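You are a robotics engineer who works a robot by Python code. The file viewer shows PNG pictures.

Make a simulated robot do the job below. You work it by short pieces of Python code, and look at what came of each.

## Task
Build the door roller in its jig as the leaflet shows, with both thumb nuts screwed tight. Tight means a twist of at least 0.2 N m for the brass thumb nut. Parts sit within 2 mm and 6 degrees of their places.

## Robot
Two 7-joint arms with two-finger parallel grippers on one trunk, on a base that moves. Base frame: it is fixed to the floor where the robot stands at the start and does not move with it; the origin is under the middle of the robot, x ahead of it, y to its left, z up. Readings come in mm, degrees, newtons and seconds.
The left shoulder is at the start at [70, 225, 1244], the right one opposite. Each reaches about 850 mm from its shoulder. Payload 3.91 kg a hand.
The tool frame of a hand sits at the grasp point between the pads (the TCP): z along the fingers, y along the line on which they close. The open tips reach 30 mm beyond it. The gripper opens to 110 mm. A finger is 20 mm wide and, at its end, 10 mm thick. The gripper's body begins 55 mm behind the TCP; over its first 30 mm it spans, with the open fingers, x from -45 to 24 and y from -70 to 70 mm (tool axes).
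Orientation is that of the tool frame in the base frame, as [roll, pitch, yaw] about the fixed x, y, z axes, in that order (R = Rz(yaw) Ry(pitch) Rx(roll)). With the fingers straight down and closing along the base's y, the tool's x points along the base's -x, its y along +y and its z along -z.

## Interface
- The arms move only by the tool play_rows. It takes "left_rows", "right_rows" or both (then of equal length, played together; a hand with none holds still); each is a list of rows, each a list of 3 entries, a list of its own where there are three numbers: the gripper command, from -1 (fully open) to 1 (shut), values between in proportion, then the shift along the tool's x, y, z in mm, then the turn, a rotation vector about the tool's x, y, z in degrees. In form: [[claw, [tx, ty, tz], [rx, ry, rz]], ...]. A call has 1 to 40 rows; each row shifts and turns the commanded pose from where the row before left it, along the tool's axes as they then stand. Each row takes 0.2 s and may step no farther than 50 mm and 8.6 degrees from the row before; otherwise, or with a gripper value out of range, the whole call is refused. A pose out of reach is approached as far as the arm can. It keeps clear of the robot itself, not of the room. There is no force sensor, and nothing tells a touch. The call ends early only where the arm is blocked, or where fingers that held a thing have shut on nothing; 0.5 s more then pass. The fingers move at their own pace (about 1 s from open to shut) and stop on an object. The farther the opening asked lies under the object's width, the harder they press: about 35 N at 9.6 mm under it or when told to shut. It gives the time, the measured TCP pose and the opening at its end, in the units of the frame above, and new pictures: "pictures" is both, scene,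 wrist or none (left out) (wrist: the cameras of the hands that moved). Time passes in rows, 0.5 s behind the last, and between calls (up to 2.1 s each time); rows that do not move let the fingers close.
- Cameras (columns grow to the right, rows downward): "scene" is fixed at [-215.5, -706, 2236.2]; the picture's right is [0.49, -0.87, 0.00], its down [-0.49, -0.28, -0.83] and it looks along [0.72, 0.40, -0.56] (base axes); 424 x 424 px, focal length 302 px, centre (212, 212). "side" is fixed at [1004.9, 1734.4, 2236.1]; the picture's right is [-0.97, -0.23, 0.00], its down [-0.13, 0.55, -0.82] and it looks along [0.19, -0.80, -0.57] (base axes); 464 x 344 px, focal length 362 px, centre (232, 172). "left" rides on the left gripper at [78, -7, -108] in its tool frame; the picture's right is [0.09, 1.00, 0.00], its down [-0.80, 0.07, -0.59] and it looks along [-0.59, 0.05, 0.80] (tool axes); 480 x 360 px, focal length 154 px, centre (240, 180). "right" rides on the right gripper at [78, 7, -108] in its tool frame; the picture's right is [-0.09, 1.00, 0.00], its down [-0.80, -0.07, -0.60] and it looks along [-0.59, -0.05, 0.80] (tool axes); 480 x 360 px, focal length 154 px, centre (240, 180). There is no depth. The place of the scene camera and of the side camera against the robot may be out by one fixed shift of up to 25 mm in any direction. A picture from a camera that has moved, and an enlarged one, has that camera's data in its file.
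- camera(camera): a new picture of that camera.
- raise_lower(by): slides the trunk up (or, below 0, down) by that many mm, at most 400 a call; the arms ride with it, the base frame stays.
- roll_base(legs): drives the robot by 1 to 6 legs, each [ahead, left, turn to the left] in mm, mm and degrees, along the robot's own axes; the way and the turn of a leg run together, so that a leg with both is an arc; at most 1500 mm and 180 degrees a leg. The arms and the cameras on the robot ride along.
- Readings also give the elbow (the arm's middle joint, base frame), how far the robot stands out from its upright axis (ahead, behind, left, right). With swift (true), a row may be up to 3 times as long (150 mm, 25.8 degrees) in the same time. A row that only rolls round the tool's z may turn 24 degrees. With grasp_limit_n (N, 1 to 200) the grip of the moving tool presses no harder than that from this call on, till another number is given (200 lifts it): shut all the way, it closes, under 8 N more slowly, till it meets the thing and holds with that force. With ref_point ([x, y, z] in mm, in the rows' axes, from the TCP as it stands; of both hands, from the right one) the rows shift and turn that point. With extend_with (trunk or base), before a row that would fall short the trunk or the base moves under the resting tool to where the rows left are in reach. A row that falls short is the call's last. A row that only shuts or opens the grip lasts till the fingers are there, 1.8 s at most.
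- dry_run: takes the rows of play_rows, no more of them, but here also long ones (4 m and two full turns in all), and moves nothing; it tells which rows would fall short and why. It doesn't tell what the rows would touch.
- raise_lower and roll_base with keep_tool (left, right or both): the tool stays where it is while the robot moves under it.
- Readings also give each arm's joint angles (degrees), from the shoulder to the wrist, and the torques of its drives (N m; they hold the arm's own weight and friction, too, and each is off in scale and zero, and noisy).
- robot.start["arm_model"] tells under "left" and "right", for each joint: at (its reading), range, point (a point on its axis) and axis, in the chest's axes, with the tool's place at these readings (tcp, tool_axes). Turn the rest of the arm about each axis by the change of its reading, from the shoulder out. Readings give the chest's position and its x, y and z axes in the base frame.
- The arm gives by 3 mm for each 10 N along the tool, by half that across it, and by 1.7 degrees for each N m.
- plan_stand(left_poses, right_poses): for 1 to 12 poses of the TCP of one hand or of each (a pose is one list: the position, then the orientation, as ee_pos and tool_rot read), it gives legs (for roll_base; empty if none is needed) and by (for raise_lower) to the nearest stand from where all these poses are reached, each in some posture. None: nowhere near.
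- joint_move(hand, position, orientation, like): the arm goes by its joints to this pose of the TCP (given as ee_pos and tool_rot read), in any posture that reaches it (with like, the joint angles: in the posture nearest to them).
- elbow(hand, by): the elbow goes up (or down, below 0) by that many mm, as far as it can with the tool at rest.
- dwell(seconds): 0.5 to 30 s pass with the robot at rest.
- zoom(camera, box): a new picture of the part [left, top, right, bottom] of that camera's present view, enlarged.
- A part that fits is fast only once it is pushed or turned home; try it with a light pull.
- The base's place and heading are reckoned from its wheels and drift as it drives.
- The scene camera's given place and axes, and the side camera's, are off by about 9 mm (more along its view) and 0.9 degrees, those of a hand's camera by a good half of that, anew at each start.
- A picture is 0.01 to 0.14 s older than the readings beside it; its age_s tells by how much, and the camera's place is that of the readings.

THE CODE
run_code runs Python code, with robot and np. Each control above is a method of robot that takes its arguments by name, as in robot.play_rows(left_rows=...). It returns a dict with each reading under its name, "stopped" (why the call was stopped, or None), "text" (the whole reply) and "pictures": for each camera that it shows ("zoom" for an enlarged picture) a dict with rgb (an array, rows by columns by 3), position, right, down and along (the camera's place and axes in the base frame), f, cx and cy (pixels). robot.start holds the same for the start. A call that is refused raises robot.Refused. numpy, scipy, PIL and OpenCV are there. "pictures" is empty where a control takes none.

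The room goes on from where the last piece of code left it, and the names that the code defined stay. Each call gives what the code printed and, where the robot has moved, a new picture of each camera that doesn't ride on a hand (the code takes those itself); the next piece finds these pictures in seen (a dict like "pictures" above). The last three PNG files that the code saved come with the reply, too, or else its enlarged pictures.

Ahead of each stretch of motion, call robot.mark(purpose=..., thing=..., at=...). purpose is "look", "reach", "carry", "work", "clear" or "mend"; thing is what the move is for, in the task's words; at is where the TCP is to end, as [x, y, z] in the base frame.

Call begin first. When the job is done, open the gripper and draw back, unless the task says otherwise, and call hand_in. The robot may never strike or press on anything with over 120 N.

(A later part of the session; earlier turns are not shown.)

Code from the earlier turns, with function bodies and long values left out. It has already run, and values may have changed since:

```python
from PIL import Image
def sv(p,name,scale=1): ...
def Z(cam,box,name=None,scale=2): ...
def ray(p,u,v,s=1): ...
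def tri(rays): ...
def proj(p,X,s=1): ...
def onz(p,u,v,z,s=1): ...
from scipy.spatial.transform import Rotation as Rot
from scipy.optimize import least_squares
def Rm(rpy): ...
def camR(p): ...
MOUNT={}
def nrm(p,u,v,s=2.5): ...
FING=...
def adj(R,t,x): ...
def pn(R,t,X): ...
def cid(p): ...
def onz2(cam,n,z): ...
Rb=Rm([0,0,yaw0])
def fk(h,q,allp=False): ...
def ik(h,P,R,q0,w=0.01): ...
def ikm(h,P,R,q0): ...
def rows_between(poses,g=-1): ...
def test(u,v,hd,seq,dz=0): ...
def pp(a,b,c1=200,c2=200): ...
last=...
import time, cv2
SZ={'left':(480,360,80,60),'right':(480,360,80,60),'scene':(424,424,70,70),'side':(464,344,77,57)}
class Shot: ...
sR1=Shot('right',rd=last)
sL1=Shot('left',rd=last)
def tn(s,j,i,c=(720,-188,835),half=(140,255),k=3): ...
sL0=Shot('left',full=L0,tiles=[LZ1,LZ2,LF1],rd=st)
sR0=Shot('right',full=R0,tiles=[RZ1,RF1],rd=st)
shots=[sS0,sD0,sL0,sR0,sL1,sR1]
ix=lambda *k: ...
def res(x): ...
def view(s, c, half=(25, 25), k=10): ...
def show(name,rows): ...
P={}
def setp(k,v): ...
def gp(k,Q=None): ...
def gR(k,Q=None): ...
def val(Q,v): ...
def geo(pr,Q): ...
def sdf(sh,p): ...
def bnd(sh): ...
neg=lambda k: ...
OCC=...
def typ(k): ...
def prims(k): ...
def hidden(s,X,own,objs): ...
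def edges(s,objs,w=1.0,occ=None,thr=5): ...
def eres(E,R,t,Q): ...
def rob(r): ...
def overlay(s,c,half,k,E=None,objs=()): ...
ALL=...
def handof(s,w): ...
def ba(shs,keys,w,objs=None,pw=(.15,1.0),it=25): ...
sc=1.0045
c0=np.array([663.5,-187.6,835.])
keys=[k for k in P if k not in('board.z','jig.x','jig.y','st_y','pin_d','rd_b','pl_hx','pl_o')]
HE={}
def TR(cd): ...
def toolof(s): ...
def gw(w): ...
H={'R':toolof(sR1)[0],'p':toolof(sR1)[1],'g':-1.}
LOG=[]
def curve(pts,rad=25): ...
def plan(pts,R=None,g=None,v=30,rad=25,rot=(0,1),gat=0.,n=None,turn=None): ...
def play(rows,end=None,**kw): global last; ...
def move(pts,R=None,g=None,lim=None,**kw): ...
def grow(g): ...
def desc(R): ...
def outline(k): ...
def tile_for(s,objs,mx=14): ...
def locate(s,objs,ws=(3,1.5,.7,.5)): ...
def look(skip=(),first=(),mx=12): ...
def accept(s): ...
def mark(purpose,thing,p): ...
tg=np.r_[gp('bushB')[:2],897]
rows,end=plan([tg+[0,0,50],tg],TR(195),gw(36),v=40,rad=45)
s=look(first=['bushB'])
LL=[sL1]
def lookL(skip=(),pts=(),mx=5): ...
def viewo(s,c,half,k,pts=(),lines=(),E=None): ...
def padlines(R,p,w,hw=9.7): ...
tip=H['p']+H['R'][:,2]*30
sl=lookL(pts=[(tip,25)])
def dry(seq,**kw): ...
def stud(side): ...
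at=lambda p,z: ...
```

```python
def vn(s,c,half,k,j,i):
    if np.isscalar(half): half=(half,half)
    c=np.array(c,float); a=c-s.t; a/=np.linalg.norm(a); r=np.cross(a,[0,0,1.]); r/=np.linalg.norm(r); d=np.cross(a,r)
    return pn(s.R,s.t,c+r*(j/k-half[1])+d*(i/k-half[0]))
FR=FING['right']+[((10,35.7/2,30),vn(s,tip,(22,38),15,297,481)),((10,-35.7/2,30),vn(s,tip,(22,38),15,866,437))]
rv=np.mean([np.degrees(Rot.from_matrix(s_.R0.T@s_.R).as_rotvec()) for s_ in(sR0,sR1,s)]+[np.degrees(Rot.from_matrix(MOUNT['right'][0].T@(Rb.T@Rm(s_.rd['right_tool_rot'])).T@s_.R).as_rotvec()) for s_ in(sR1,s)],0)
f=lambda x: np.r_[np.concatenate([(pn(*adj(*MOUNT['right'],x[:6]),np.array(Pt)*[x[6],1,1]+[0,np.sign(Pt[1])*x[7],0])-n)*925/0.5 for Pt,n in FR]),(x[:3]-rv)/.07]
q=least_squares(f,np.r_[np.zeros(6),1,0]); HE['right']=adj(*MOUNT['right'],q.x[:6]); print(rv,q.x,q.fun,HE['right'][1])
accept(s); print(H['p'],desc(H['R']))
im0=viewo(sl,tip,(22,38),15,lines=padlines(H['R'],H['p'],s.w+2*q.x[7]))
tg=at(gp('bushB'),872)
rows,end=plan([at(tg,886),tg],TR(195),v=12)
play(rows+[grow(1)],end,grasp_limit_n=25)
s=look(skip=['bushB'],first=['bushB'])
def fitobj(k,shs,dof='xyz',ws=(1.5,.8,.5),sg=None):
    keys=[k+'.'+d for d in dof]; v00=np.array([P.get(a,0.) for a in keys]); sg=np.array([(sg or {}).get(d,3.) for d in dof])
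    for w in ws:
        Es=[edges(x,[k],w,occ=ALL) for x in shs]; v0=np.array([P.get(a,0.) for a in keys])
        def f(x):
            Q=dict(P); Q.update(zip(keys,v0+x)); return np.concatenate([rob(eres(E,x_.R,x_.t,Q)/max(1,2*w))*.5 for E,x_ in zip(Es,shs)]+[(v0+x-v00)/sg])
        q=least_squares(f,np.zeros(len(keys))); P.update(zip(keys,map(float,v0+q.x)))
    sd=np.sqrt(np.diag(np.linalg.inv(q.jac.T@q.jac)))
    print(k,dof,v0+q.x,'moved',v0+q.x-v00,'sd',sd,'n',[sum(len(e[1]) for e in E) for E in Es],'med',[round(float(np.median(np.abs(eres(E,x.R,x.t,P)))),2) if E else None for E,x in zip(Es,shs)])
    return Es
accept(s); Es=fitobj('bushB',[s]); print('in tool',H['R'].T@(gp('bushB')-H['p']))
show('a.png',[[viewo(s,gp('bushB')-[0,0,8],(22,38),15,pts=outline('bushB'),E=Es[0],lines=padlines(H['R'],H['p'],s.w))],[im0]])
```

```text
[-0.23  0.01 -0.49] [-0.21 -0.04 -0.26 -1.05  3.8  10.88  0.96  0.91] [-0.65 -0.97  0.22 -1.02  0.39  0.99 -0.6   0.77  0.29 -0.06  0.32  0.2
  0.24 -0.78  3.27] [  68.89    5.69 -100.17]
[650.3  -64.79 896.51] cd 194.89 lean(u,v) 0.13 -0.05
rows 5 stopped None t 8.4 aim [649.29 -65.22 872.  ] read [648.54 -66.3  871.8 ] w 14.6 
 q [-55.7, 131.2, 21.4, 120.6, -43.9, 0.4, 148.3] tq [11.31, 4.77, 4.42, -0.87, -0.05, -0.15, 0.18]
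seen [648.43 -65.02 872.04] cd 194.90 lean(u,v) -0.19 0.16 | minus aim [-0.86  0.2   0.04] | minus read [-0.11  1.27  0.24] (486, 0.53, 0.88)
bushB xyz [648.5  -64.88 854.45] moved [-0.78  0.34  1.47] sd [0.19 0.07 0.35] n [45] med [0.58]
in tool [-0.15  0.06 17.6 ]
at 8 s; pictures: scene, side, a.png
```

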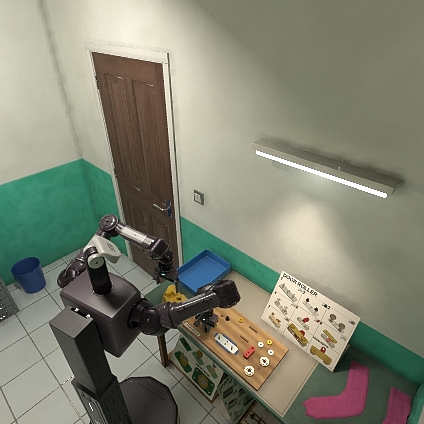

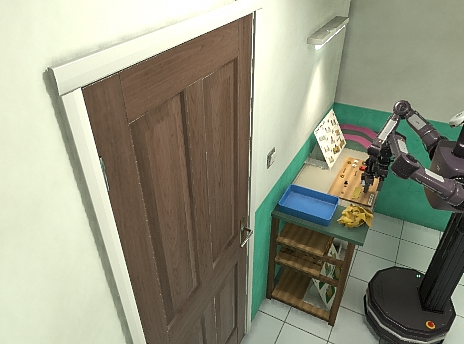

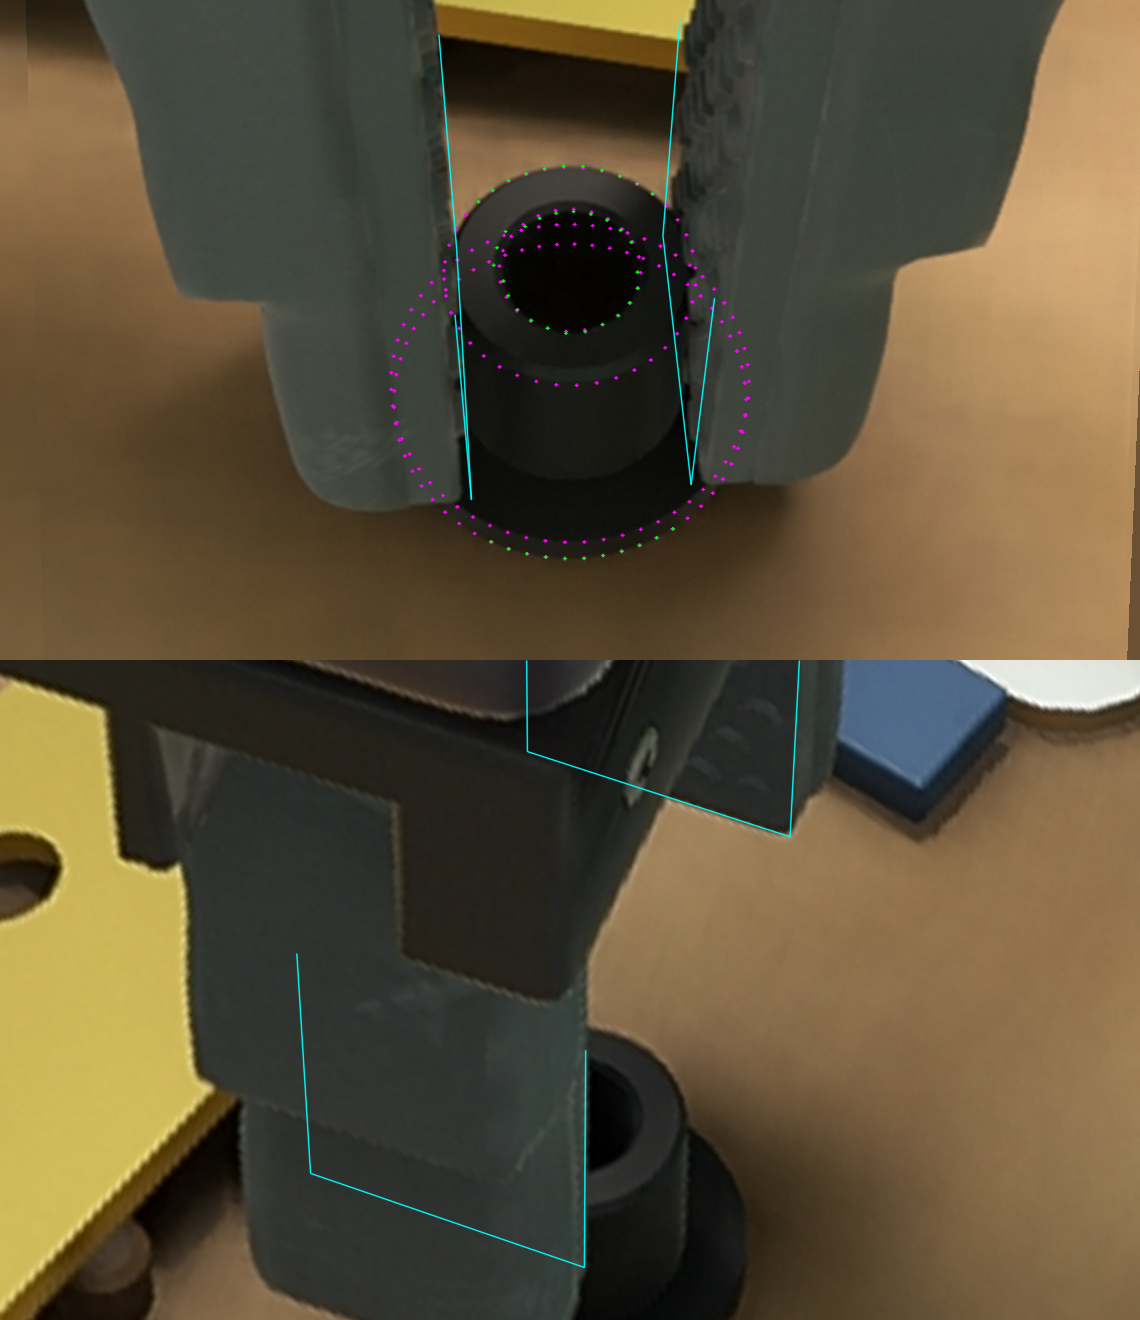

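```python
def hidden(s,X,own,objs):
    d=s.t-X; d/=np.linalg.norm(d,axis=1)[:,None]; ts=np.r_[np.arange(2,60,1.),np.arange(60,420,3.)]
    Y=X[:,None]+d[:,None]*ts[None,:,None]; ok=ts[None]<np.linalg.norm(s.t-X,axis=1)[:,None]-15; h=np.zeros(Y.shape[:2],bool)
    for k in objs:
        for o in OCC.get(typ(k),[]):
            L=(Y-gp(k))@gR(k); zt=o[3] if len(o)>3 else 0
            h|=(sdf(o[1],L[...,:2]-o[0])<(.8 if k!=own else -.2))&(L[...,2]>o[2])&(L[...,2]<zt+(.5 if k!=own else -.6))
    for Rt,tt,w in getattr(s,'hands',[]):
        L=(Y-tt)@Rt; ay=np.abs(L[...,1])
        h|=(np.abs(L[...,0])<10.7)&(ay>w/2-.2)&(ay<w/2+np.where(L[...,2]>6,12,np.where(L[...,2]>-40,20,32)))&(L[...,2]<30.5)&(L[...,2]>-56)
        h|=(L[...,2]<-52)&(L[...,2]>-260)&(ay<75)&(L[...,0]>-48)&(L[...,0]<27)
        if np.linalg.norm(s.t-tt)>160: h|=(L[...,2]<-85)&(L[...,2]>-150)&(ay<35)&(L[...,0]>0)&(L[...,0]<105)
    return (h&ok).any(1)
OCC['base']=[((-7,42),('c',4),0,35.9),((-7,-42),('c',4),0,35.9),((-8,0),('c',2.9),0,13.9),((9,0),('c',2.9),0,13.9)]
setp('bushB',[649.29,-65.22,853.0]); fitobj('bushB',[s],'xy')
HELD={}
def hold(k):
    HELD.clear(); HELD.update(k=k,o=H['R'].T@(gp(k)-H['p']),R=H['R'].T@gR(k)); print('in tool',HELD['o'])
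def setR(k,R):
    z=R[:,2]; ax=np.cross([0,0,1.],z); n=np.linalg.norm(ax); rv=ax/n*np.arctan2(n,z[2]) if n>1e-9 else np.zeros(3)
    Y=Rot.from_rotvec(rv).as_matrix().T@R; P[k+'.a'],P[k+'.b']=map(float,np.degrees(rv[:2])); P[k+'.c']=float(np.degrees(np.arctan2(Y[1,0],Y[0,0])))
def ride():
    k=HELD['k']; setp(k,H['p']+H['R']@HELD['o']); setR(k,H['R']@HELD['R'])
def tcp_for(p,R): return np.array(p,float)-R@HELD['o']
hold('bushB')
R_=TR(195); tg=tcp_for(stud('L')+[0,0,18+4],R_)
mark('carry','black bush onto the left stud',tcp_for(at(stud('L'),856.3),R_))
move([at(H['p'],925),at(tg,930),tg],R_,v=30,rad=25)
ride(); s=look(skip=['bushB'],first=['bushB']); accept(s); ride()
print('bush-stud',gp('bushB')-stud('L'))
sl=lookL(skip=['bushB'],pts=[(gp('bushB')-[0,0,12],20)])
show('a.png',[[viewo(x,gp('bushB')-[0,0,18],(22,38),15,pts=np.vstack([outline('bushB'),outline('base')]))] for x in(s,sl)])
```

```text
bushB xy [649.23 -64.81] moved [-0.06  0.41] sd [0.05 0.05] n [51] med [1.08]
in tool [-0.87 -0.07 19.04]
rows 7 stopped None t 10.3 aim [ 655.69 -145.68  915.34] read [ 655.69 -145.91  914.9 ] w 14.6 
 q [-32.2, 117.5, 4.9, 121.6, -52.5, 4.6, 132.5] tq [9.52, 8.31, 4.79, -1.16, -0.09, -0.23, 0.21]
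seen [ 656.62 -145.86  915.52] cd 194.98 lean(u,v) 0.24 -0.02 | minus aim [ 0.92 -0.18  0.18] | minus read [0.93 0.04 0.62] (841, 0.47, 0.88)
bush-stud [ 1.   -0.19 22.18]
left cam [ 511.32  118.93 1195.91] (568, 0.23, 0.96)
at 10 s; pictures: scene, side, a.png
```

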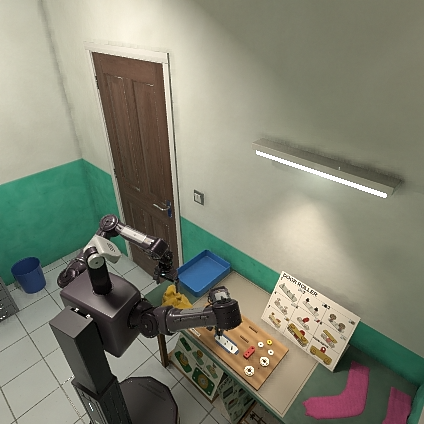

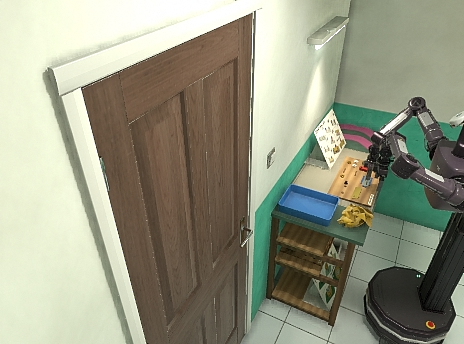

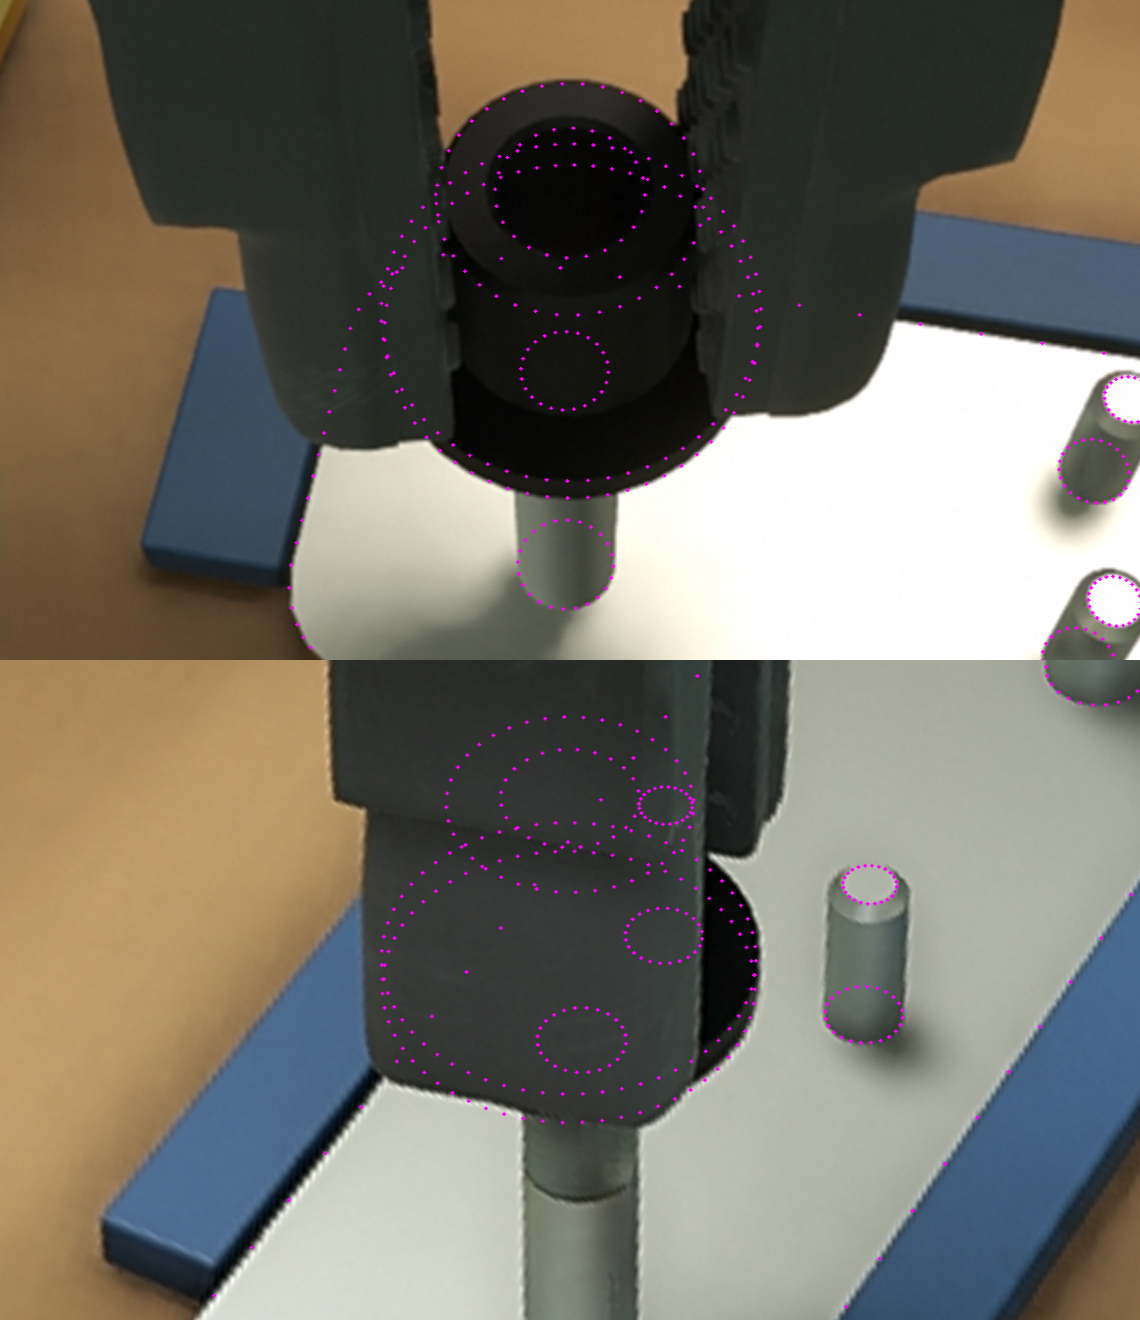

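```python
s=look(skip=['bushB'],first=['bushB']); accept(s); ride()
P.update(bu_f=12.5)
Es=fitobj('bushB',[s,sl],ws=(.8,.5)); print('bush-stud',gp('bushB')-stud('L'))
for x in LOG: print(x.full['position'],x.tiles[0]['position'],x.tiles[-1]['position'], x.t-x.t0)
for pr,n,sg in s.E:
    r=eres([(pr,n,sg)],s.R,s.t,P)*sg; print(pr[0],pr[2],len(n),round(np.median(r),2),round(r.std(),2))
```

```text
seen [ 656.62 -145.86  915.52] cd 194.99 lean(u,v) 0.24 -0.02 | minus aim [ 0. -0. -0.] | minus read [0.93 0.04 0.62] (842, 0.47, 0.88)
bushB xyz [ 657.34 -145.67  897.17] moved [-0.23  0.04  0.68] sd [0.08 0.06 0.15] n [41, 11] med [0.37, 0.38]
bush-stud [ 0.78 -0.15 22.86]
[ 534.6 -218.  1003.7] [ 534.6 -218.  1003.7] [ 534.6 -218.  1003.7] [10.11  1.86 -7.15]
[ 533.6 -218.8  980.2] [ 533.6 -218.8  980.2] [ 533.6 -218.8  980.2] [ 9.55  2.27 -7.8 ]
[ 521.5 -298.6 1022.4] [ 521.5 -298.6 1022.4] [ 521.5 -298.6 1022.4] [ 8.96  1.95 -6.99]
[ 521.5 -298.6 1022.4] [ 521.5 -298.6 1022.4] [ 521.5 -298.6 1022.4] [ 8.97  1.94 -6.99]
jig ('r', 'rl_hx', 'rl_hy', 0) 20 -0.0 0.02
jig ('r', 'rl_hx', 'rl_hy', 0) 8 0.03 0.06
jig ('r', 're_hx', 're_hy', 0) 12 -0.07 0.01
jig ('r', 're_hx', 're_hy', 0) 16 -0.06 0.04
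base ('r', 'b_hx', 'b_hy', 'b_r') 69 0.0 0.05
base ('c', 'st_r') 23 0.03 0.07
base ('c', 'pin_r') 24 0.09 0.05
base ('c', 'pin_r') 24 0.07 0.04
base ('c', 'st_R') 9 0.08 0.02
base ('c', 'st_R') 10 0.05 0.03
base ('c', 'pin_R') 9 0.02 0.02
base ('c', 'pin_R') 11 0.03 0.04
lab ('r', 'lab_hx', 'lab_hy', 0) 66 -0.04 0.02
board ('r', 'bd_hx', 'bd_hy', 0) 17 -0.04 0.14
barN ('r', 'bar_hx', 'bar_hy', 0) 28 0.04 0.04
wh1 ('c', 'wh_h') 42 -0.06 0.19
wh1 ('c', 'wh_r') 32 0.02 0.12
wh2 ('c', 'wh_h') 27 -0.09 0.14
wh2 ('c', 'wh_r') 10 0.08 0.14
wa1 ('c', 'wa_h') 12 0.11 0.08
wa1 ('c', 'wa_r') 29 0.01 0.07
wa1 ('c', 'wa_r') 28 -0.02 0.04
wa2 ('c', 'wa_h') 11 0.18 0.05
wa2 ('c', 'wa_r') 31 -0.07 0.08
wa2 ('c', 'wa_r') 28 0.01 0.04
red ('c', 'rd_h') 24 0.21 0.02
red ('c', 'rd_h') 24 0.19 0.03
red ('c', 'rd_H') 25 0.12 0.06
red ('h', 'rd_hx', 'rd_hy', 'rd_r') 76 -0.01 0.04
pl ('c', 'pl_h') 24 0.1 0.07
pl ('c', 'pl_h') 18 0.05 0.06
pl ('r', 'pl_hx', 'pl_hy', 'pl_r') 55 -0.04 0.08
at 10 s; pictures: 136_zoom.png, 137_zoom.png, 138_zoom.png
```

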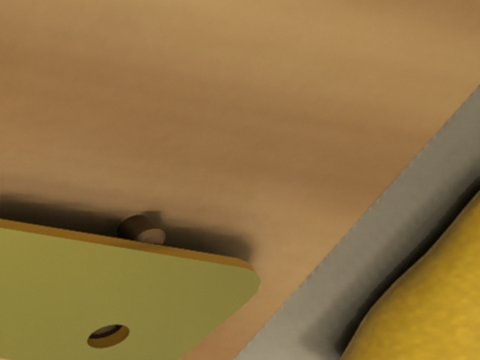

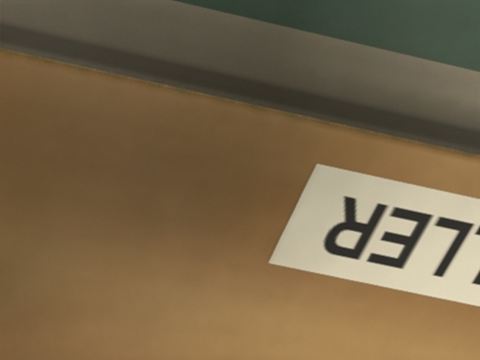

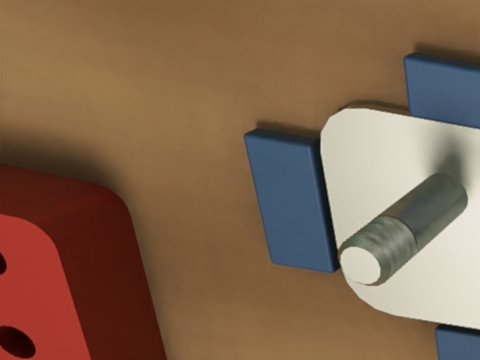

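```python
setp('bushB',gp('bushB')+[0.07,0,-.25]); hold('bushB')
R_=H['R']; tg=tcp_for(stud('L')+[0,0,18+.7],R_)
move([tg],R_,n=2)
ride(); s=look(skip=['bushB'],first=['bushB'],mx=8); accept(s); ride()
print('bush-stud',gp('bushB')-stud('L'))
show('a.png',[[viewo(s,gp('bushB')-[0,0,18],(22,38),8,pts=np.vstack([outline('bushB'),outline('base')]))]])
```

```text
in tool [-0.73  0.01 18.6 ]
rows 2 stopped None t 10.9 aim [ 655.77 -145.72  911.6 ] read [ 654.82 -147.37  910.8 ] w 14.6 
 q [-33.4, 117.5, 5.3, 121.4, -52.0, 4.1, 132.6] tq [9.61, 8.78, 5.0, -1.39, 0.03, -0.12, 0.14]
seen [ 655.8  -145.33  911.4 ] cd 194.93 lean(u,v) 0.23 -0.01 | minus aim [ 0.03  0.39 -0.2 ] | minus read [0.98 2.04 0.6 ] (727, 0.46, 0.88)
bush-stud [ 0.03  0.39 18.5 ]
at 11 s; pictures: scene, side, a.png
```

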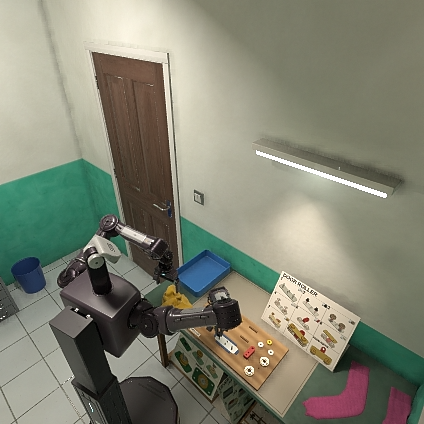

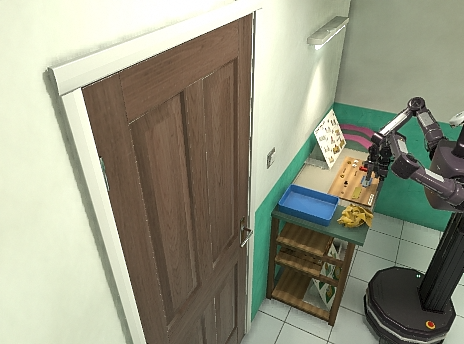

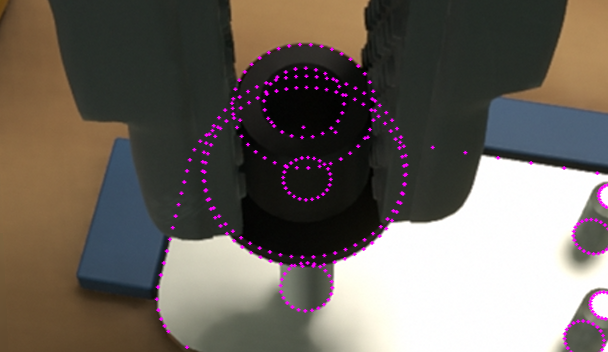

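```python
def check(k,mx=8,dof='xy'):
    ride(); s=look(skip=[k],first=[k],mx=mx); e=toolof(s)[1]-H['p']; accept(s); ride(); p0=gp(k); Es=fitobj(k,[s],dof); d=gp(k)-p0; ride()
    return s,e,d
move([tcp_for(stud('L')+[0,0.1,17.5],R_),tcp_for(stud('L')+[0,0.1,10],R_)],H['R'],n=4,rad=1)
s,e,d=check('bushB')
if abs(e[2])<.8 and np.linalg.norm(d)<.6:
    move([tcp_for(at(stud('L'),856.3),H['R'])],n=5)
    s,e,d=check('bushB')
print(gp('bushB'))
show('a.png',[[viewo(s,gp('bushB')-[0,0,5],(22,38),12,pts=np.vstack([outline('bushB'),outline('base')]))]])
```

```text
rows 4 stopped None t 12.1 aim [ 655.77 -145.62  902.9 ] read [ 654.52 -145.79  903.6 ] w 14.6 
 q [-35.2, 117.5, 5.7, 121.1, -51.0, 3.1, 132.5] tq [9.32, 7.9, 4.47, -0.45, -0.04, -0.04, 0.23]
seen [ 654.7  -145.54  903.86] cd 194.96 lean(u,v) 0.30 -0.01 | minus aim [-1.07  0.08  0.96] | minus read [0.18 0.25 0.26] (688, 0.68, 0.78)
bushB xy [ 655.54 -145.31] moved [0.04 0.03] sd [0.04 0.07] n [45] med [0.81]
[ 655.5  -145.34  885.26]
at 12 s; pictures: scene, side, a.png
```

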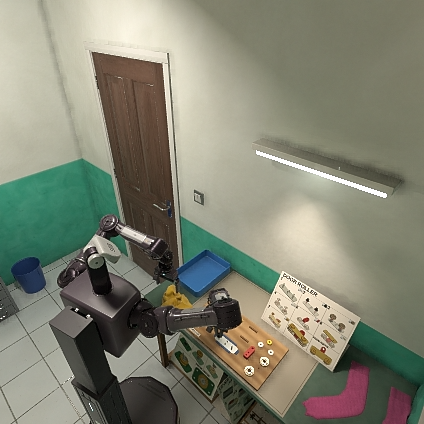

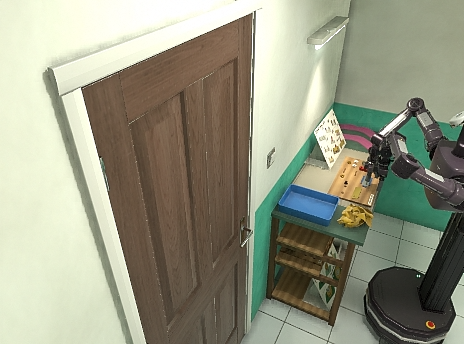

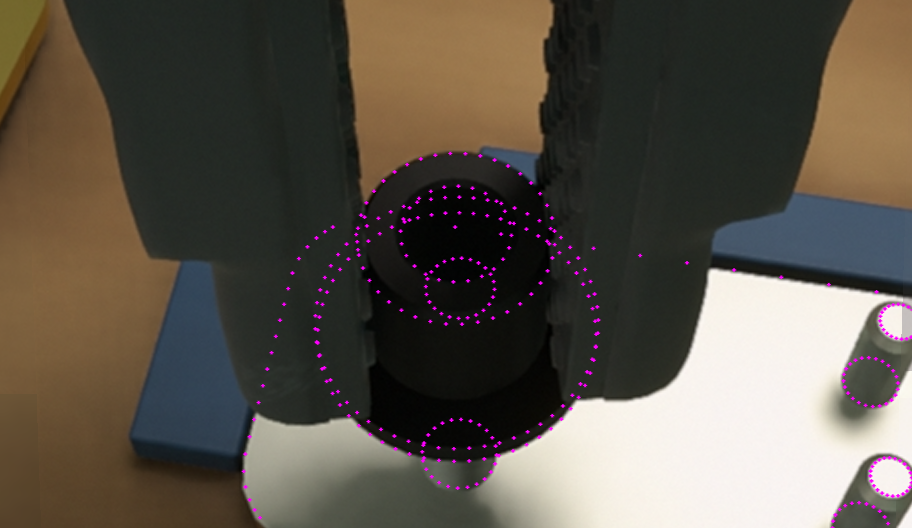

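```python
s=look(skip=['bushB','base'],first=['bushB','base'])
bs0={k:v for k,v in P.items() if k.startswith('base.')}
accept(s); ride()
sl=lookL(skip=['bushB','base'],pts=[(gp('bushB')-[0,0,12],20),(stud('R'),10)])
fitobj('base',[s,sl],'xyzabc'); print(gp('bushB')-stud('L'))
for pr,n,sg in s.E:
    r=eres([(pr,n,sg)],s.R,s.t,P)*sg; print(pr[0],pr[2],len(n),round(np.median(r),2),round(r.std(),2))
show('a.png',[[viewo(x,gp('bushB')-[0,20,25],(30,60),10,pts=np.vstack([outline('bushB'),outline('base')]))] for x in(s,sl)])
```

```text
seen [ 654.59 -145.4   903.81] cd 194.95 lean(u,v) 0.36 -0.03 | minus aim [-0.11  0.14 -0.05] | minus read [0.07 0.39 0.21] (564, 0.53, 0.84)
left cam [ 510.97  118.59 1196.17] (415, 0.22, 0.99)
base xyzabc [ 663.39 -187.27  838.38    0.03   -0.03    0.23] moved [-0.21  0.25 -0.03  0.03 -0.03  0.21] sd [0.03 0.04 0.06 0.05 0.07 0.04] n [175, 135] med [0.56, 0.51]
[-0.76  0.1  10.93]
jig ('r', 'rl_hx', 'rl_hy', 0) 18 -0.01 0.02
jig ('r', 'rl_hx', 'rl_hy', 0) 8 0.03 0.06
jig ('r', 're_hx', 're_hy', 0) 9 -0.08 0.01
jig ('r', 're_hx', 're_hy', 0) 16 -0.07 0.04
lab ('r', 'lab_hx', 'lab_hy', 0) 66 -0.04 0.03
board ('r', 'bd_hx', 'bd_hy', 0) 15 -0.09 0.18
barN ('r', 'bar_hx', 'bar_hy', 0) 28 0.04 0.04
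wh1 ('c', 'wh_h') 40 -0.06 0.19
wh1 ('c', 'wh_r') 21 -0.05 0.1
wh2 ('c', 'wh_h') 11 -0.1 0.22
wh2 ('c', 'wh_r') 6 0.1 0.1
wa1 ('c', 'wa_h') 10 0.1 0.08
wa1 ('c', 'wa_r') 11 -0.01 0.06
wa1 ('c', 'wa_r') 23 -0.05 0.04
wa2 ('c', 'wa_h') 12 0.16 0.09
wa2 ('c', 'wa_r') 31 -0.09 0.08
wa2 ('c', 'wa_r') 29 -0.01 0.06
red ('c', 'rd_h') 24 0.2 0.02
red ('c', 'rd_h') 24 0.19 0.03
red ('c', 'rd_H') 25 0.12 0.07
red ('h', 'rd_hx', 'rd_hy', 'rd_r') 76 -0.01 0.04
pl ('c', 'pl_h') 24 0.12 0.08
pl ('r', 'pl_hx', 'pl_hy', 'pl_r') 37 -0.06 0.09
at 12 s; pictures: a.png
```

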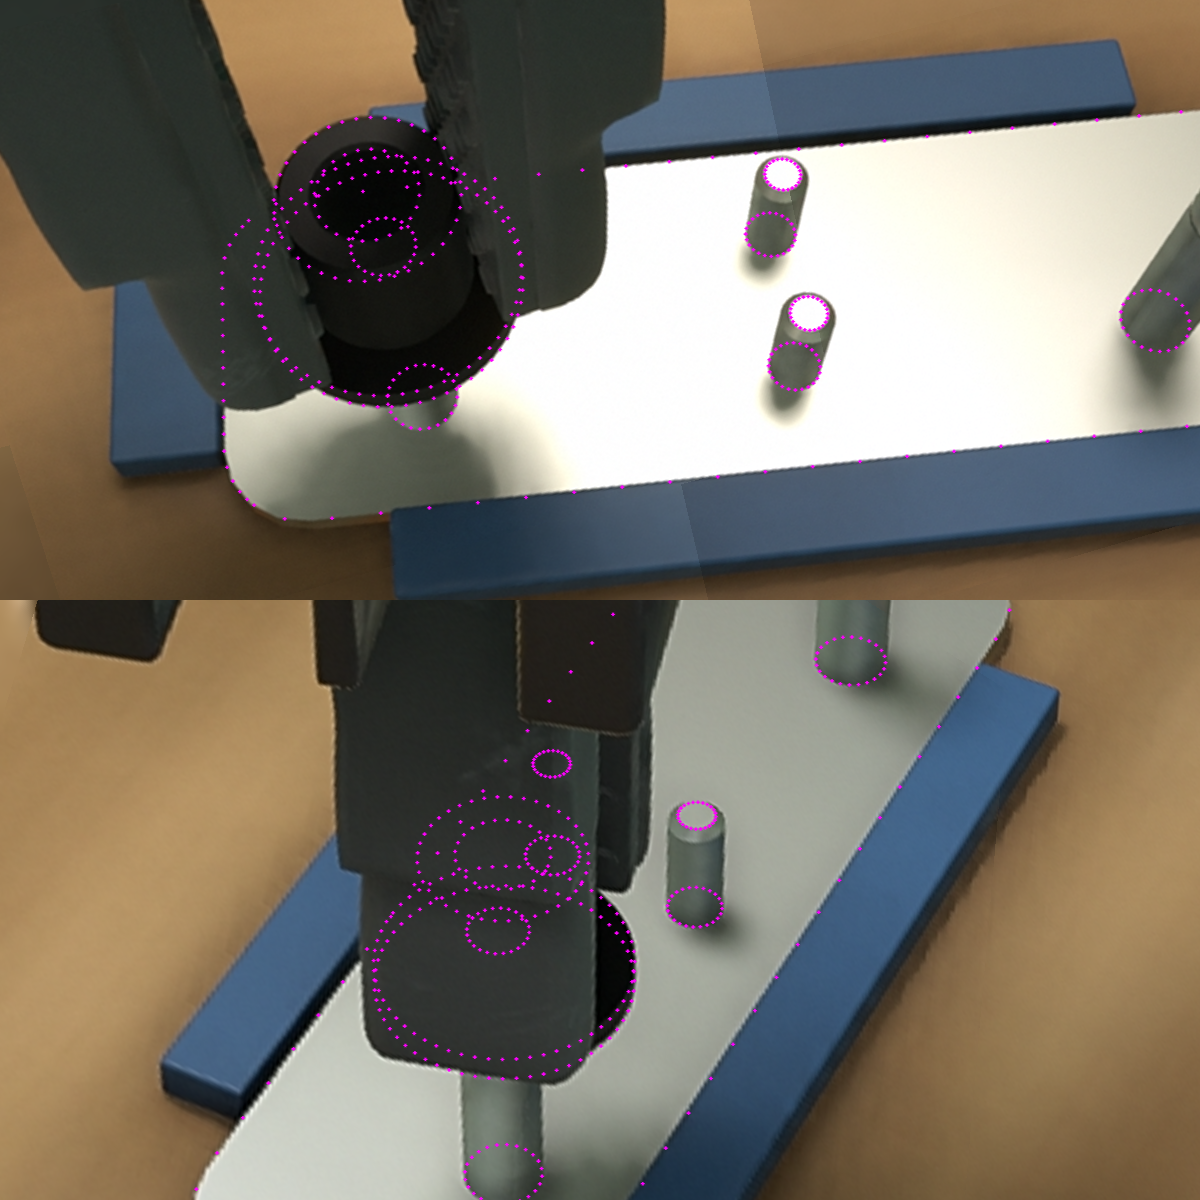

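```python
for d_ in 'ab': P['base.'+d_]=0.
P['base.z']=838.4
def check(k,mx=8,dof='xy',more=()):
    ride(); s=look(skip=[k,'base',*MOUNTED],first=[k,'base'],mx=mx); e=toolof(s)[1]-H['p']; accept(s); ride(); p0=gp(k); s.Eh=fitobj(k,[s],dof)[0]; d=gp(k)-p0; ride()
    fitobj('base',[s],'xyc',ws=(.8,.5))
    return s,e,d
MOUNTED=[]
move([tcp_for(at(stud('L'),878),H['R']),tcp_for(at(stud('L'),856.2),H['R'])],n=5,rad=5)
s,e,d=check('bushB'); print(gp('bushB'),stud('L'))
show('a.png',[[viewo(s,gp('bushB')-[0,0,0],(25,38),12,pts=np.vstack([outline('bushB'),outline('base')]))]])
```

```text
rows 5 stopped None t 13.4 aim [ 655.37 -145.49  874.8 ] read [ 655.35 -145.79  873.8 ] w 14.6 
 q [-44.0, 118.5, 8.6, 118.2, -46.6, 0.8, 132.2] tq [9.6, 7.36, 4.49, -0.79, 0.06, -0.21, 0.18]
seen [ 655.7  -144.85  874.05] cd 194.97 lean(u,v) 0.29 0.01 | minus aim [ 0.33  0.63 -0.75] | minus read [0.35 0.93 0.25] (356, 0.55, 0.8)
bushB xy [ 656.47 -144.65] moved [-0.03 -0.  ] sd [0.06 0.07] n [21] med [0.3]
base xyc [ 663.57 -187.     -0.01] moved [ 0.17  0.27 -0.23] sd [0.02 0.02 0.04] n [182] med [0.66]
[ 656.5  -144.65  855.45] [ 656.54 -144.99  874.29]
at 13 s; pictures: scene, side, a.png
```

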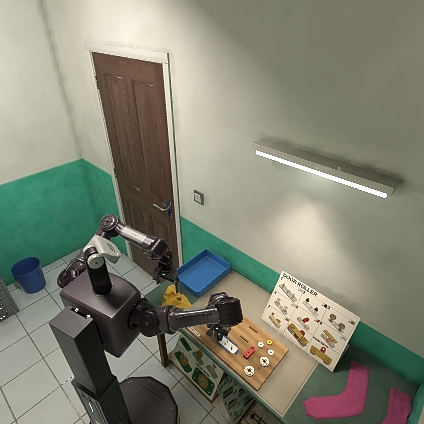

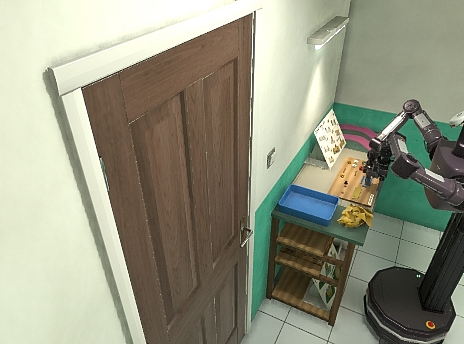

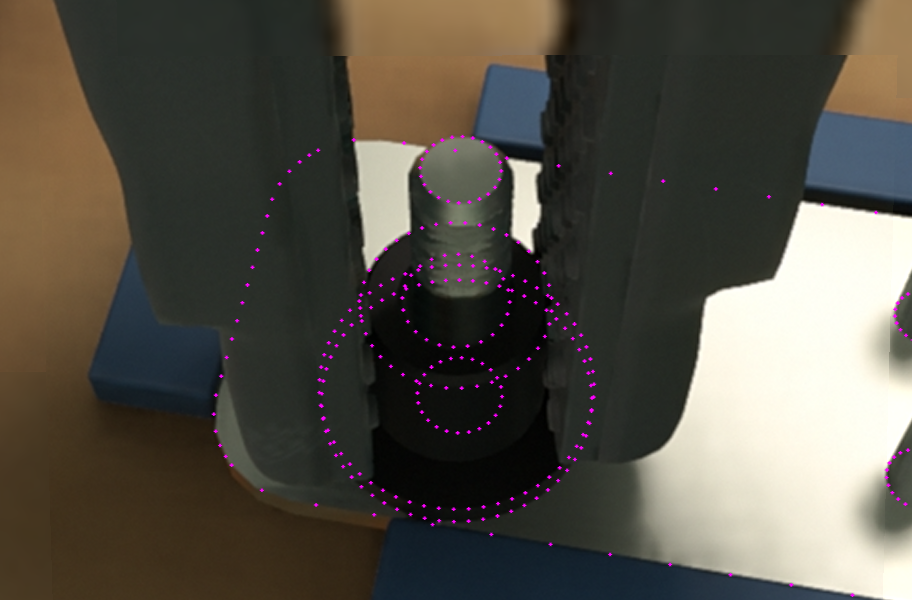

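```python
def seat(k,side,z):
    setp(k,at(stud(side),z)); P[k+'.a']=P[k+'.b']=0.
    if k not in MOUNTED: MOUNTED.append(k)
seat('bushB','L',855.8)
tg=at(gp('bushA'),890); R_=TR(195)
mark('clear','black bush',at(H['p'],915)); play([grow(gw(30))])
mark('reach','second black bush',at(tg,873))
rows,end=plan([at(H['p'],932),at(tg,932),tg],R_,v=35,rad=24)
d=robot.dry_run(right_rows=rows)['text']; print(d)
if d.startswith('every'):
    play(rows,end); s=look(skip=['base',*MOUNTED],first=['bushA','base']); accept(s)
    show('a.png',[[viewo(s,gp('bushA')-[0,0,5],(25,45),10,pts=outline('bushA'))],[viewo(s,gp('base')+[0,0,15],(35,70),8,pts=np.vstack([outline('bushB'),outline('base')]))]])
```

```text
rows 1 stopped None t 14.3 aim [ 655.7  -144.85  874.05] read [ 655.88 -145.86  873.5 ] w 29.3 
 q [-44.1, 118.5, 8.7, 118.1, -46.5, 0.9, 132.1] tq [9.28, 7.9, 4.9, -1.22, -0.03, -0.06, 0.21]
every row is in reach
rows 10 stopped None t 16.9 aim [778.1  -97.71 890.  ] read [778.16 -98.49 890.6 ] w 29.3 
 q [-60.0, 136.6, 24.2, 94.6, -44.6, 17.9, 135.9] tq [14.67, 4.9, 4.84, -3.51, 0.04, -0.23, 0.21]
seen [778.25 -98.38 890.14] cd 195.02 lean(u,v) -0.21 -0.04 | minus aim [ 0.15 -0.67  0.14] | minus read [ 0.1   0.11 -0.46] (403, 0.52, 0.82)
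at 17 s; pictures: scene, side, a.png
```

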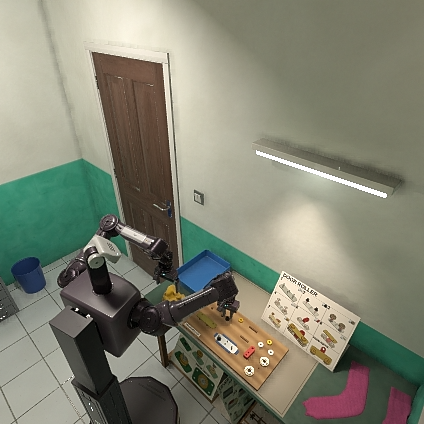

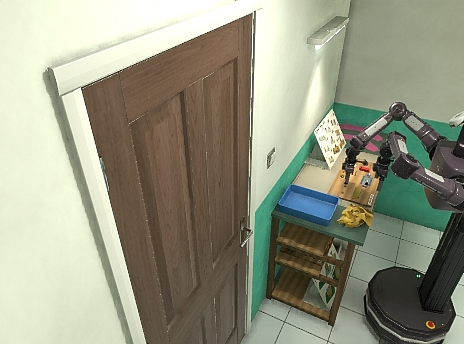

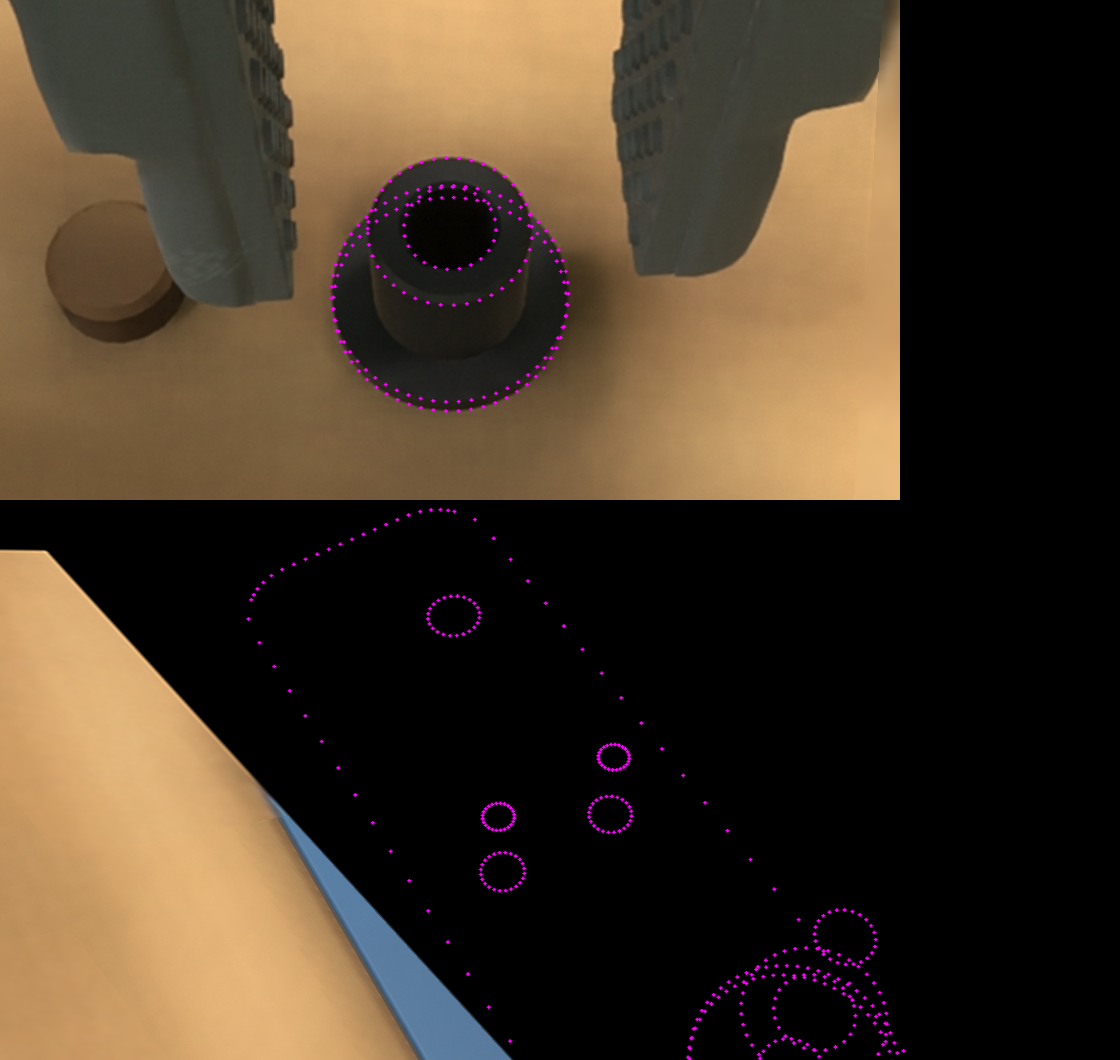

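```python
STAT=[k for k in ALL if k not in('bushB','base')]
for x in shots[1:]: x.objs=STAT
bsh=shots+[LOG[0],LOG[3],s]
for x in bsh[6:]: x.objs=STAT
keys=[k for k in P if k.split('.')[0] in STAT and k not in('board.z','jig.x','jig.y')]+['bu_h','bu_r','bu_f','bu_fz','bu_bz','wh_h','wh_r','wh_z','wa_r','wa_h','wa_bz','nu_h','nu_a','rd_h','rd_H','pl_h','rd_hx','rd_hy','rd_c','peg_r','bar_hx']
old=dict(P); q=ba(bsh,keys,.6,it=6); print({k:round(P[k]-old[k],2) for k in keys if abs(P[k]-old[k])>.08}); accept(s)
sl=lookL(skip=['base',*MOUNTED],pts=[(stud('L')-[0,0,20],15),(stud('R')-[0,0,10],15)]); fitobj('base',[sl],'xyc'); fitobj('bushB',[sl],'z'); 
tg=at(gp('bushA'),872.5)
rows,end=plan([tg],TR(195),v=10); play(rows+[grow(1)],end)
s=look(skip=['bushA','base',*MOUNTED],first=['bushA']); accept(s); fitobj('bushA',[s],'xy'); hold('bushA')
R_=TR(195); tg=tcp_for(stud('R')+[0,0,17.6+3],R_)
mark('carry','second black bush onto the right stud',tcp_for(at(stud('R'),855.8),R_))
move([at(H['p'],925),at(tg,932),tg],R_,v=32,rad=25)
s,e,d=check('bushA',mx=10)
sl=lookL(skip=['bushA','base',*MOUNTED],pts=[(gp('bushA')-[0,0,12],20)])
print('bush-stud',gp('bushA')-stud('R')); fitobj('bushA',[s,sl],ws=(.8,.5)); print('bush-stud',gp('bushA')-stud('R'))
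show('a.png',[[viewo(x,gp('bushA')-[0,0,18],(22,38),12,pts=np.vstack([outline('bushA'),outline('base')]))] for x in(s,sl)])
```

```text
{'wa1.z': -0.13, 'wa2.x': 0.09, 'wa2.z': -0.18, 'pegA.x': -0.09, 'pegA.z': 0.09, 'barN.y': 0.1, 'barN.z': 0.08, 'nutA.c': 0.36, 'bu_fz': 0.16, 'bu_bz': 0.09, 'wa_bz': 0.11, 'nu_h': 0.08, 'rd_h': 0.12, 'rd_H': 0.09, 'pl_h': 0.1}
left cam [ 510.59  118.64 1196.19] (471, 0.17, 0.99)
base xyc [ 663.52 -186.92    0.03] moved [-0.04  0.08  0.04] sd [0.03 0.03 0.05] n [210] med [0.41]
bushB z [855.63] moved [-0.17] sd [0.09] n [65] med [1.18]
rows 4 stopped None t 19.2 aim [778.06 -97.66 872.5 ] read [777.43 -98.88 872.2 ] w 14.8 
 q [-63.1, 137.3, 24.6, 93.2, -42.9, 16.8, 136.2] tq [15.33, 4.3, 4.51, -3.02, 0.01, -0.23, 0.18]
seen [777.99 -97.92 872.17] cd 195.04 lean(u,v) -0.14 -0.19 | minus aim [-0.06 -0.25 -0.33] | minus read [ 0.56  0.96 -0.03] (288, 0.41, 0.97)
bushA xy [778.23 -97.94] moved [ 0.17 -0.27] sd [0.04 0.05] n [51] med [0.4]
in tool [-0.29 -0.03 19.31]
rows 11 stopped None t 22.0 aim [ 656.22 -228.97  914.19] read [ 654.15 -229.91  911.8 ] w 14.8 
 q [-10.9, 112.6, -19.7, 116.2, -52.4, 7.0, 116.7] tq [7.57, 12.69, 5.24, -1.34, -0.07, -0.08, 0.21]
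seen [ 655.21 -228.9   913.06] cd 195.05 lean(u,v) 0.15 0.09 | minus aim [-1.01  0.07 -1.13] | minus read [1.06 1.01 1.26] (524, 0.37, 0.94)
bushA xy [ 655.57 -228.8 ] moved [0.02 0.02] sd [0.04 0.05] n [48] med [0.31]
base xyc [ 663.54 -187.      0.01] moved [ 0.02 -0.08 -0.02] sd [0.03 0.03 0.05] n [145] med [0.35]
left cam [ 510.97  118.49 1196.19] (435, 0.18, 1.0)
bush-stud [-0.96  0.17 19.47]
bushA xyz [ 655.52 -228.81  893.84] moved [-0.03  0.02  0.08] sd [0.05 0.04 0.09] n [48, 17] med [0.36, 0.25]
bush-stud [-1.    0.19 19.55]
at 22 s; pictures: scene, side, a.png
```

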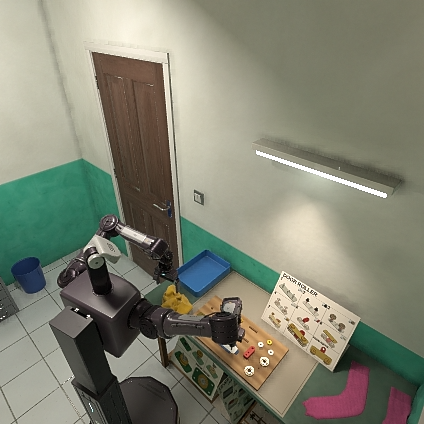

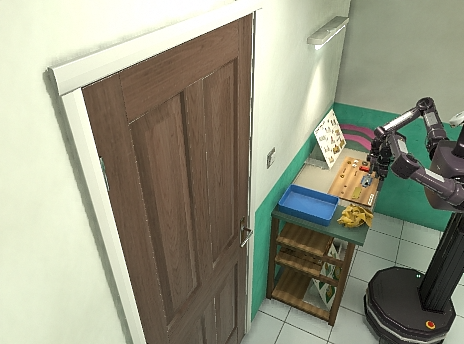

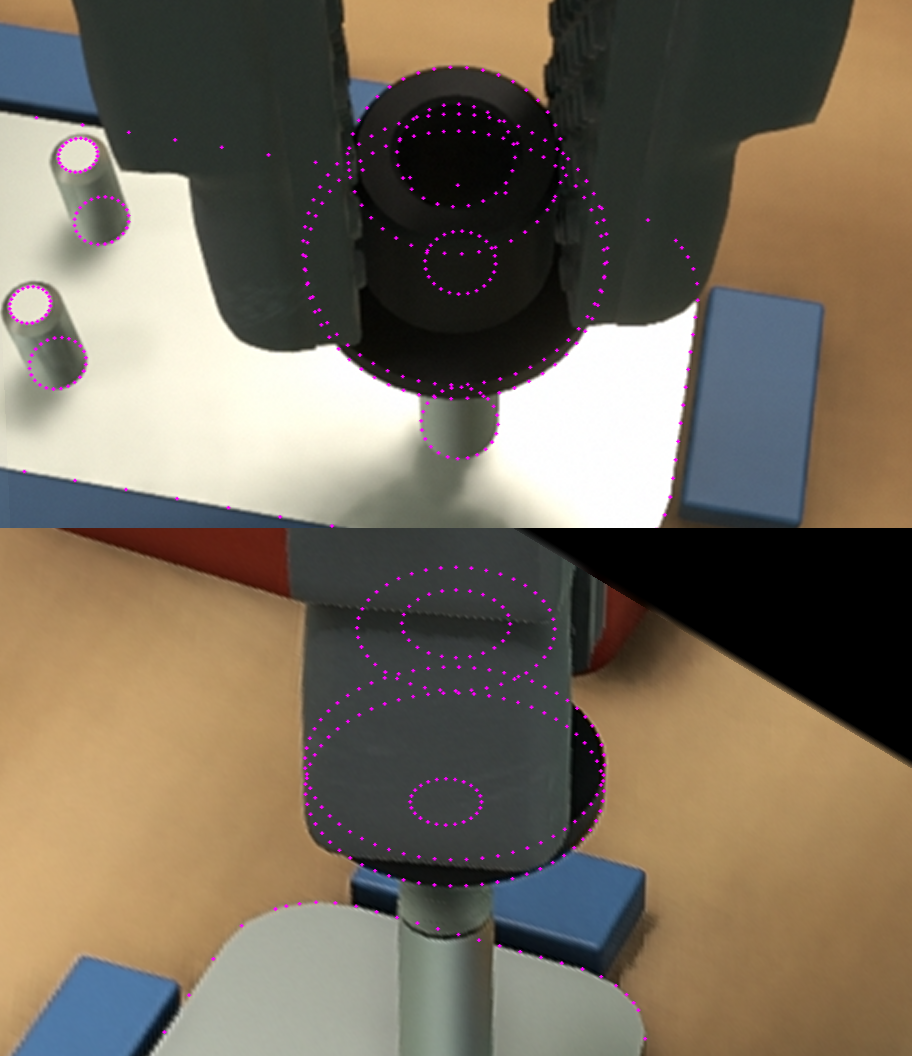

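```python
ride(); R_=H['R']
move([tcp_for(stud('R')+[0,0,18.3],R_),tcp_for(stud('R')+[0,0,11],R_)],n=5,rad=.6)
s,e,d=check('bushA')
if abs(e[2])<1.5 and np.linalg.norm(d)<.6:
    move([tcp_for(at(stud('R'),878),H['R']),tcp_for(at(stud('R'),855.8),H['R'])],n=5,rad=5)
    s,e,d=check('bushA')
print(gp('bushA'),stud('R'))
show('a.png',[[viewo(s,gp('bushA'),(25,38),12,pts=np.vstack([outline('bushA'),outline('base')]))]])
```

```text
rows 5 stopped None t 23.2 aim [ 656.18 -229.07  904.59] read [ 655.73 -230.43  902.2 ] w 14.8 
 q [-13.4, 111.2, -17.9, 115.0, -52.5, 6.0, 116.1] tq [7.7, 11.91, 5.06, -1.65, 0.01, -0.22, 0.15]
seen [ 657.17 -228.99  904.1 ] cd 195.04 lean(u,v) 0.15 0.12 | minus aim [ 0.99  0.08 -0.49] | minus read [1.44 1.44 1.9 ] (459, 0.38, 0.93)
bushA xy [ 657.51 -228.89] moved [0.01 0.02] sd [0.04 0.05] n [50] med [0.29]
base xyc [ 663.91 -187.05    0.31] moved [ 0.37 -0.06  0.3 ] sd [0.03 0.03 0.05] n [136] med [0.35]
rows 5 stopped None t 24.6 aim [ 656.77 -229.18  875.1 ] read [ 655.83 -230.82  874.5 ] w 14.8 
 q [-20.9, 106.8, -12.8, 112.1, -52.2, 2.4, 114.1] tq [7.36, 11.77, 5.7, -1.65, -0.06, -0.24, 0.13]
seen [ 657.26 -229.48  875.43] cd 195.04 lean(u,v) 0.16 0.14 | minus aim [ 0.49 -0.3   0.32] | minus read [1.43 1.34 0.93] (314, 0.46, 0.88)
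bushA xy [ 657.52 -229.41] moved [-0.08 -0.02] sd [0.04 0.06] n [27] med [0.26]
base xyc [ 663.94 -187.08    0.37] moved [ 0.03 -0.03  0.05] sd [0.02 0.03 0.04] n [123] med [0.39]
[ 657.6  -229.39  856.12] [ 657.17 -229.12  874.29]
at 25 s; pictures: scene, side, a.png
```

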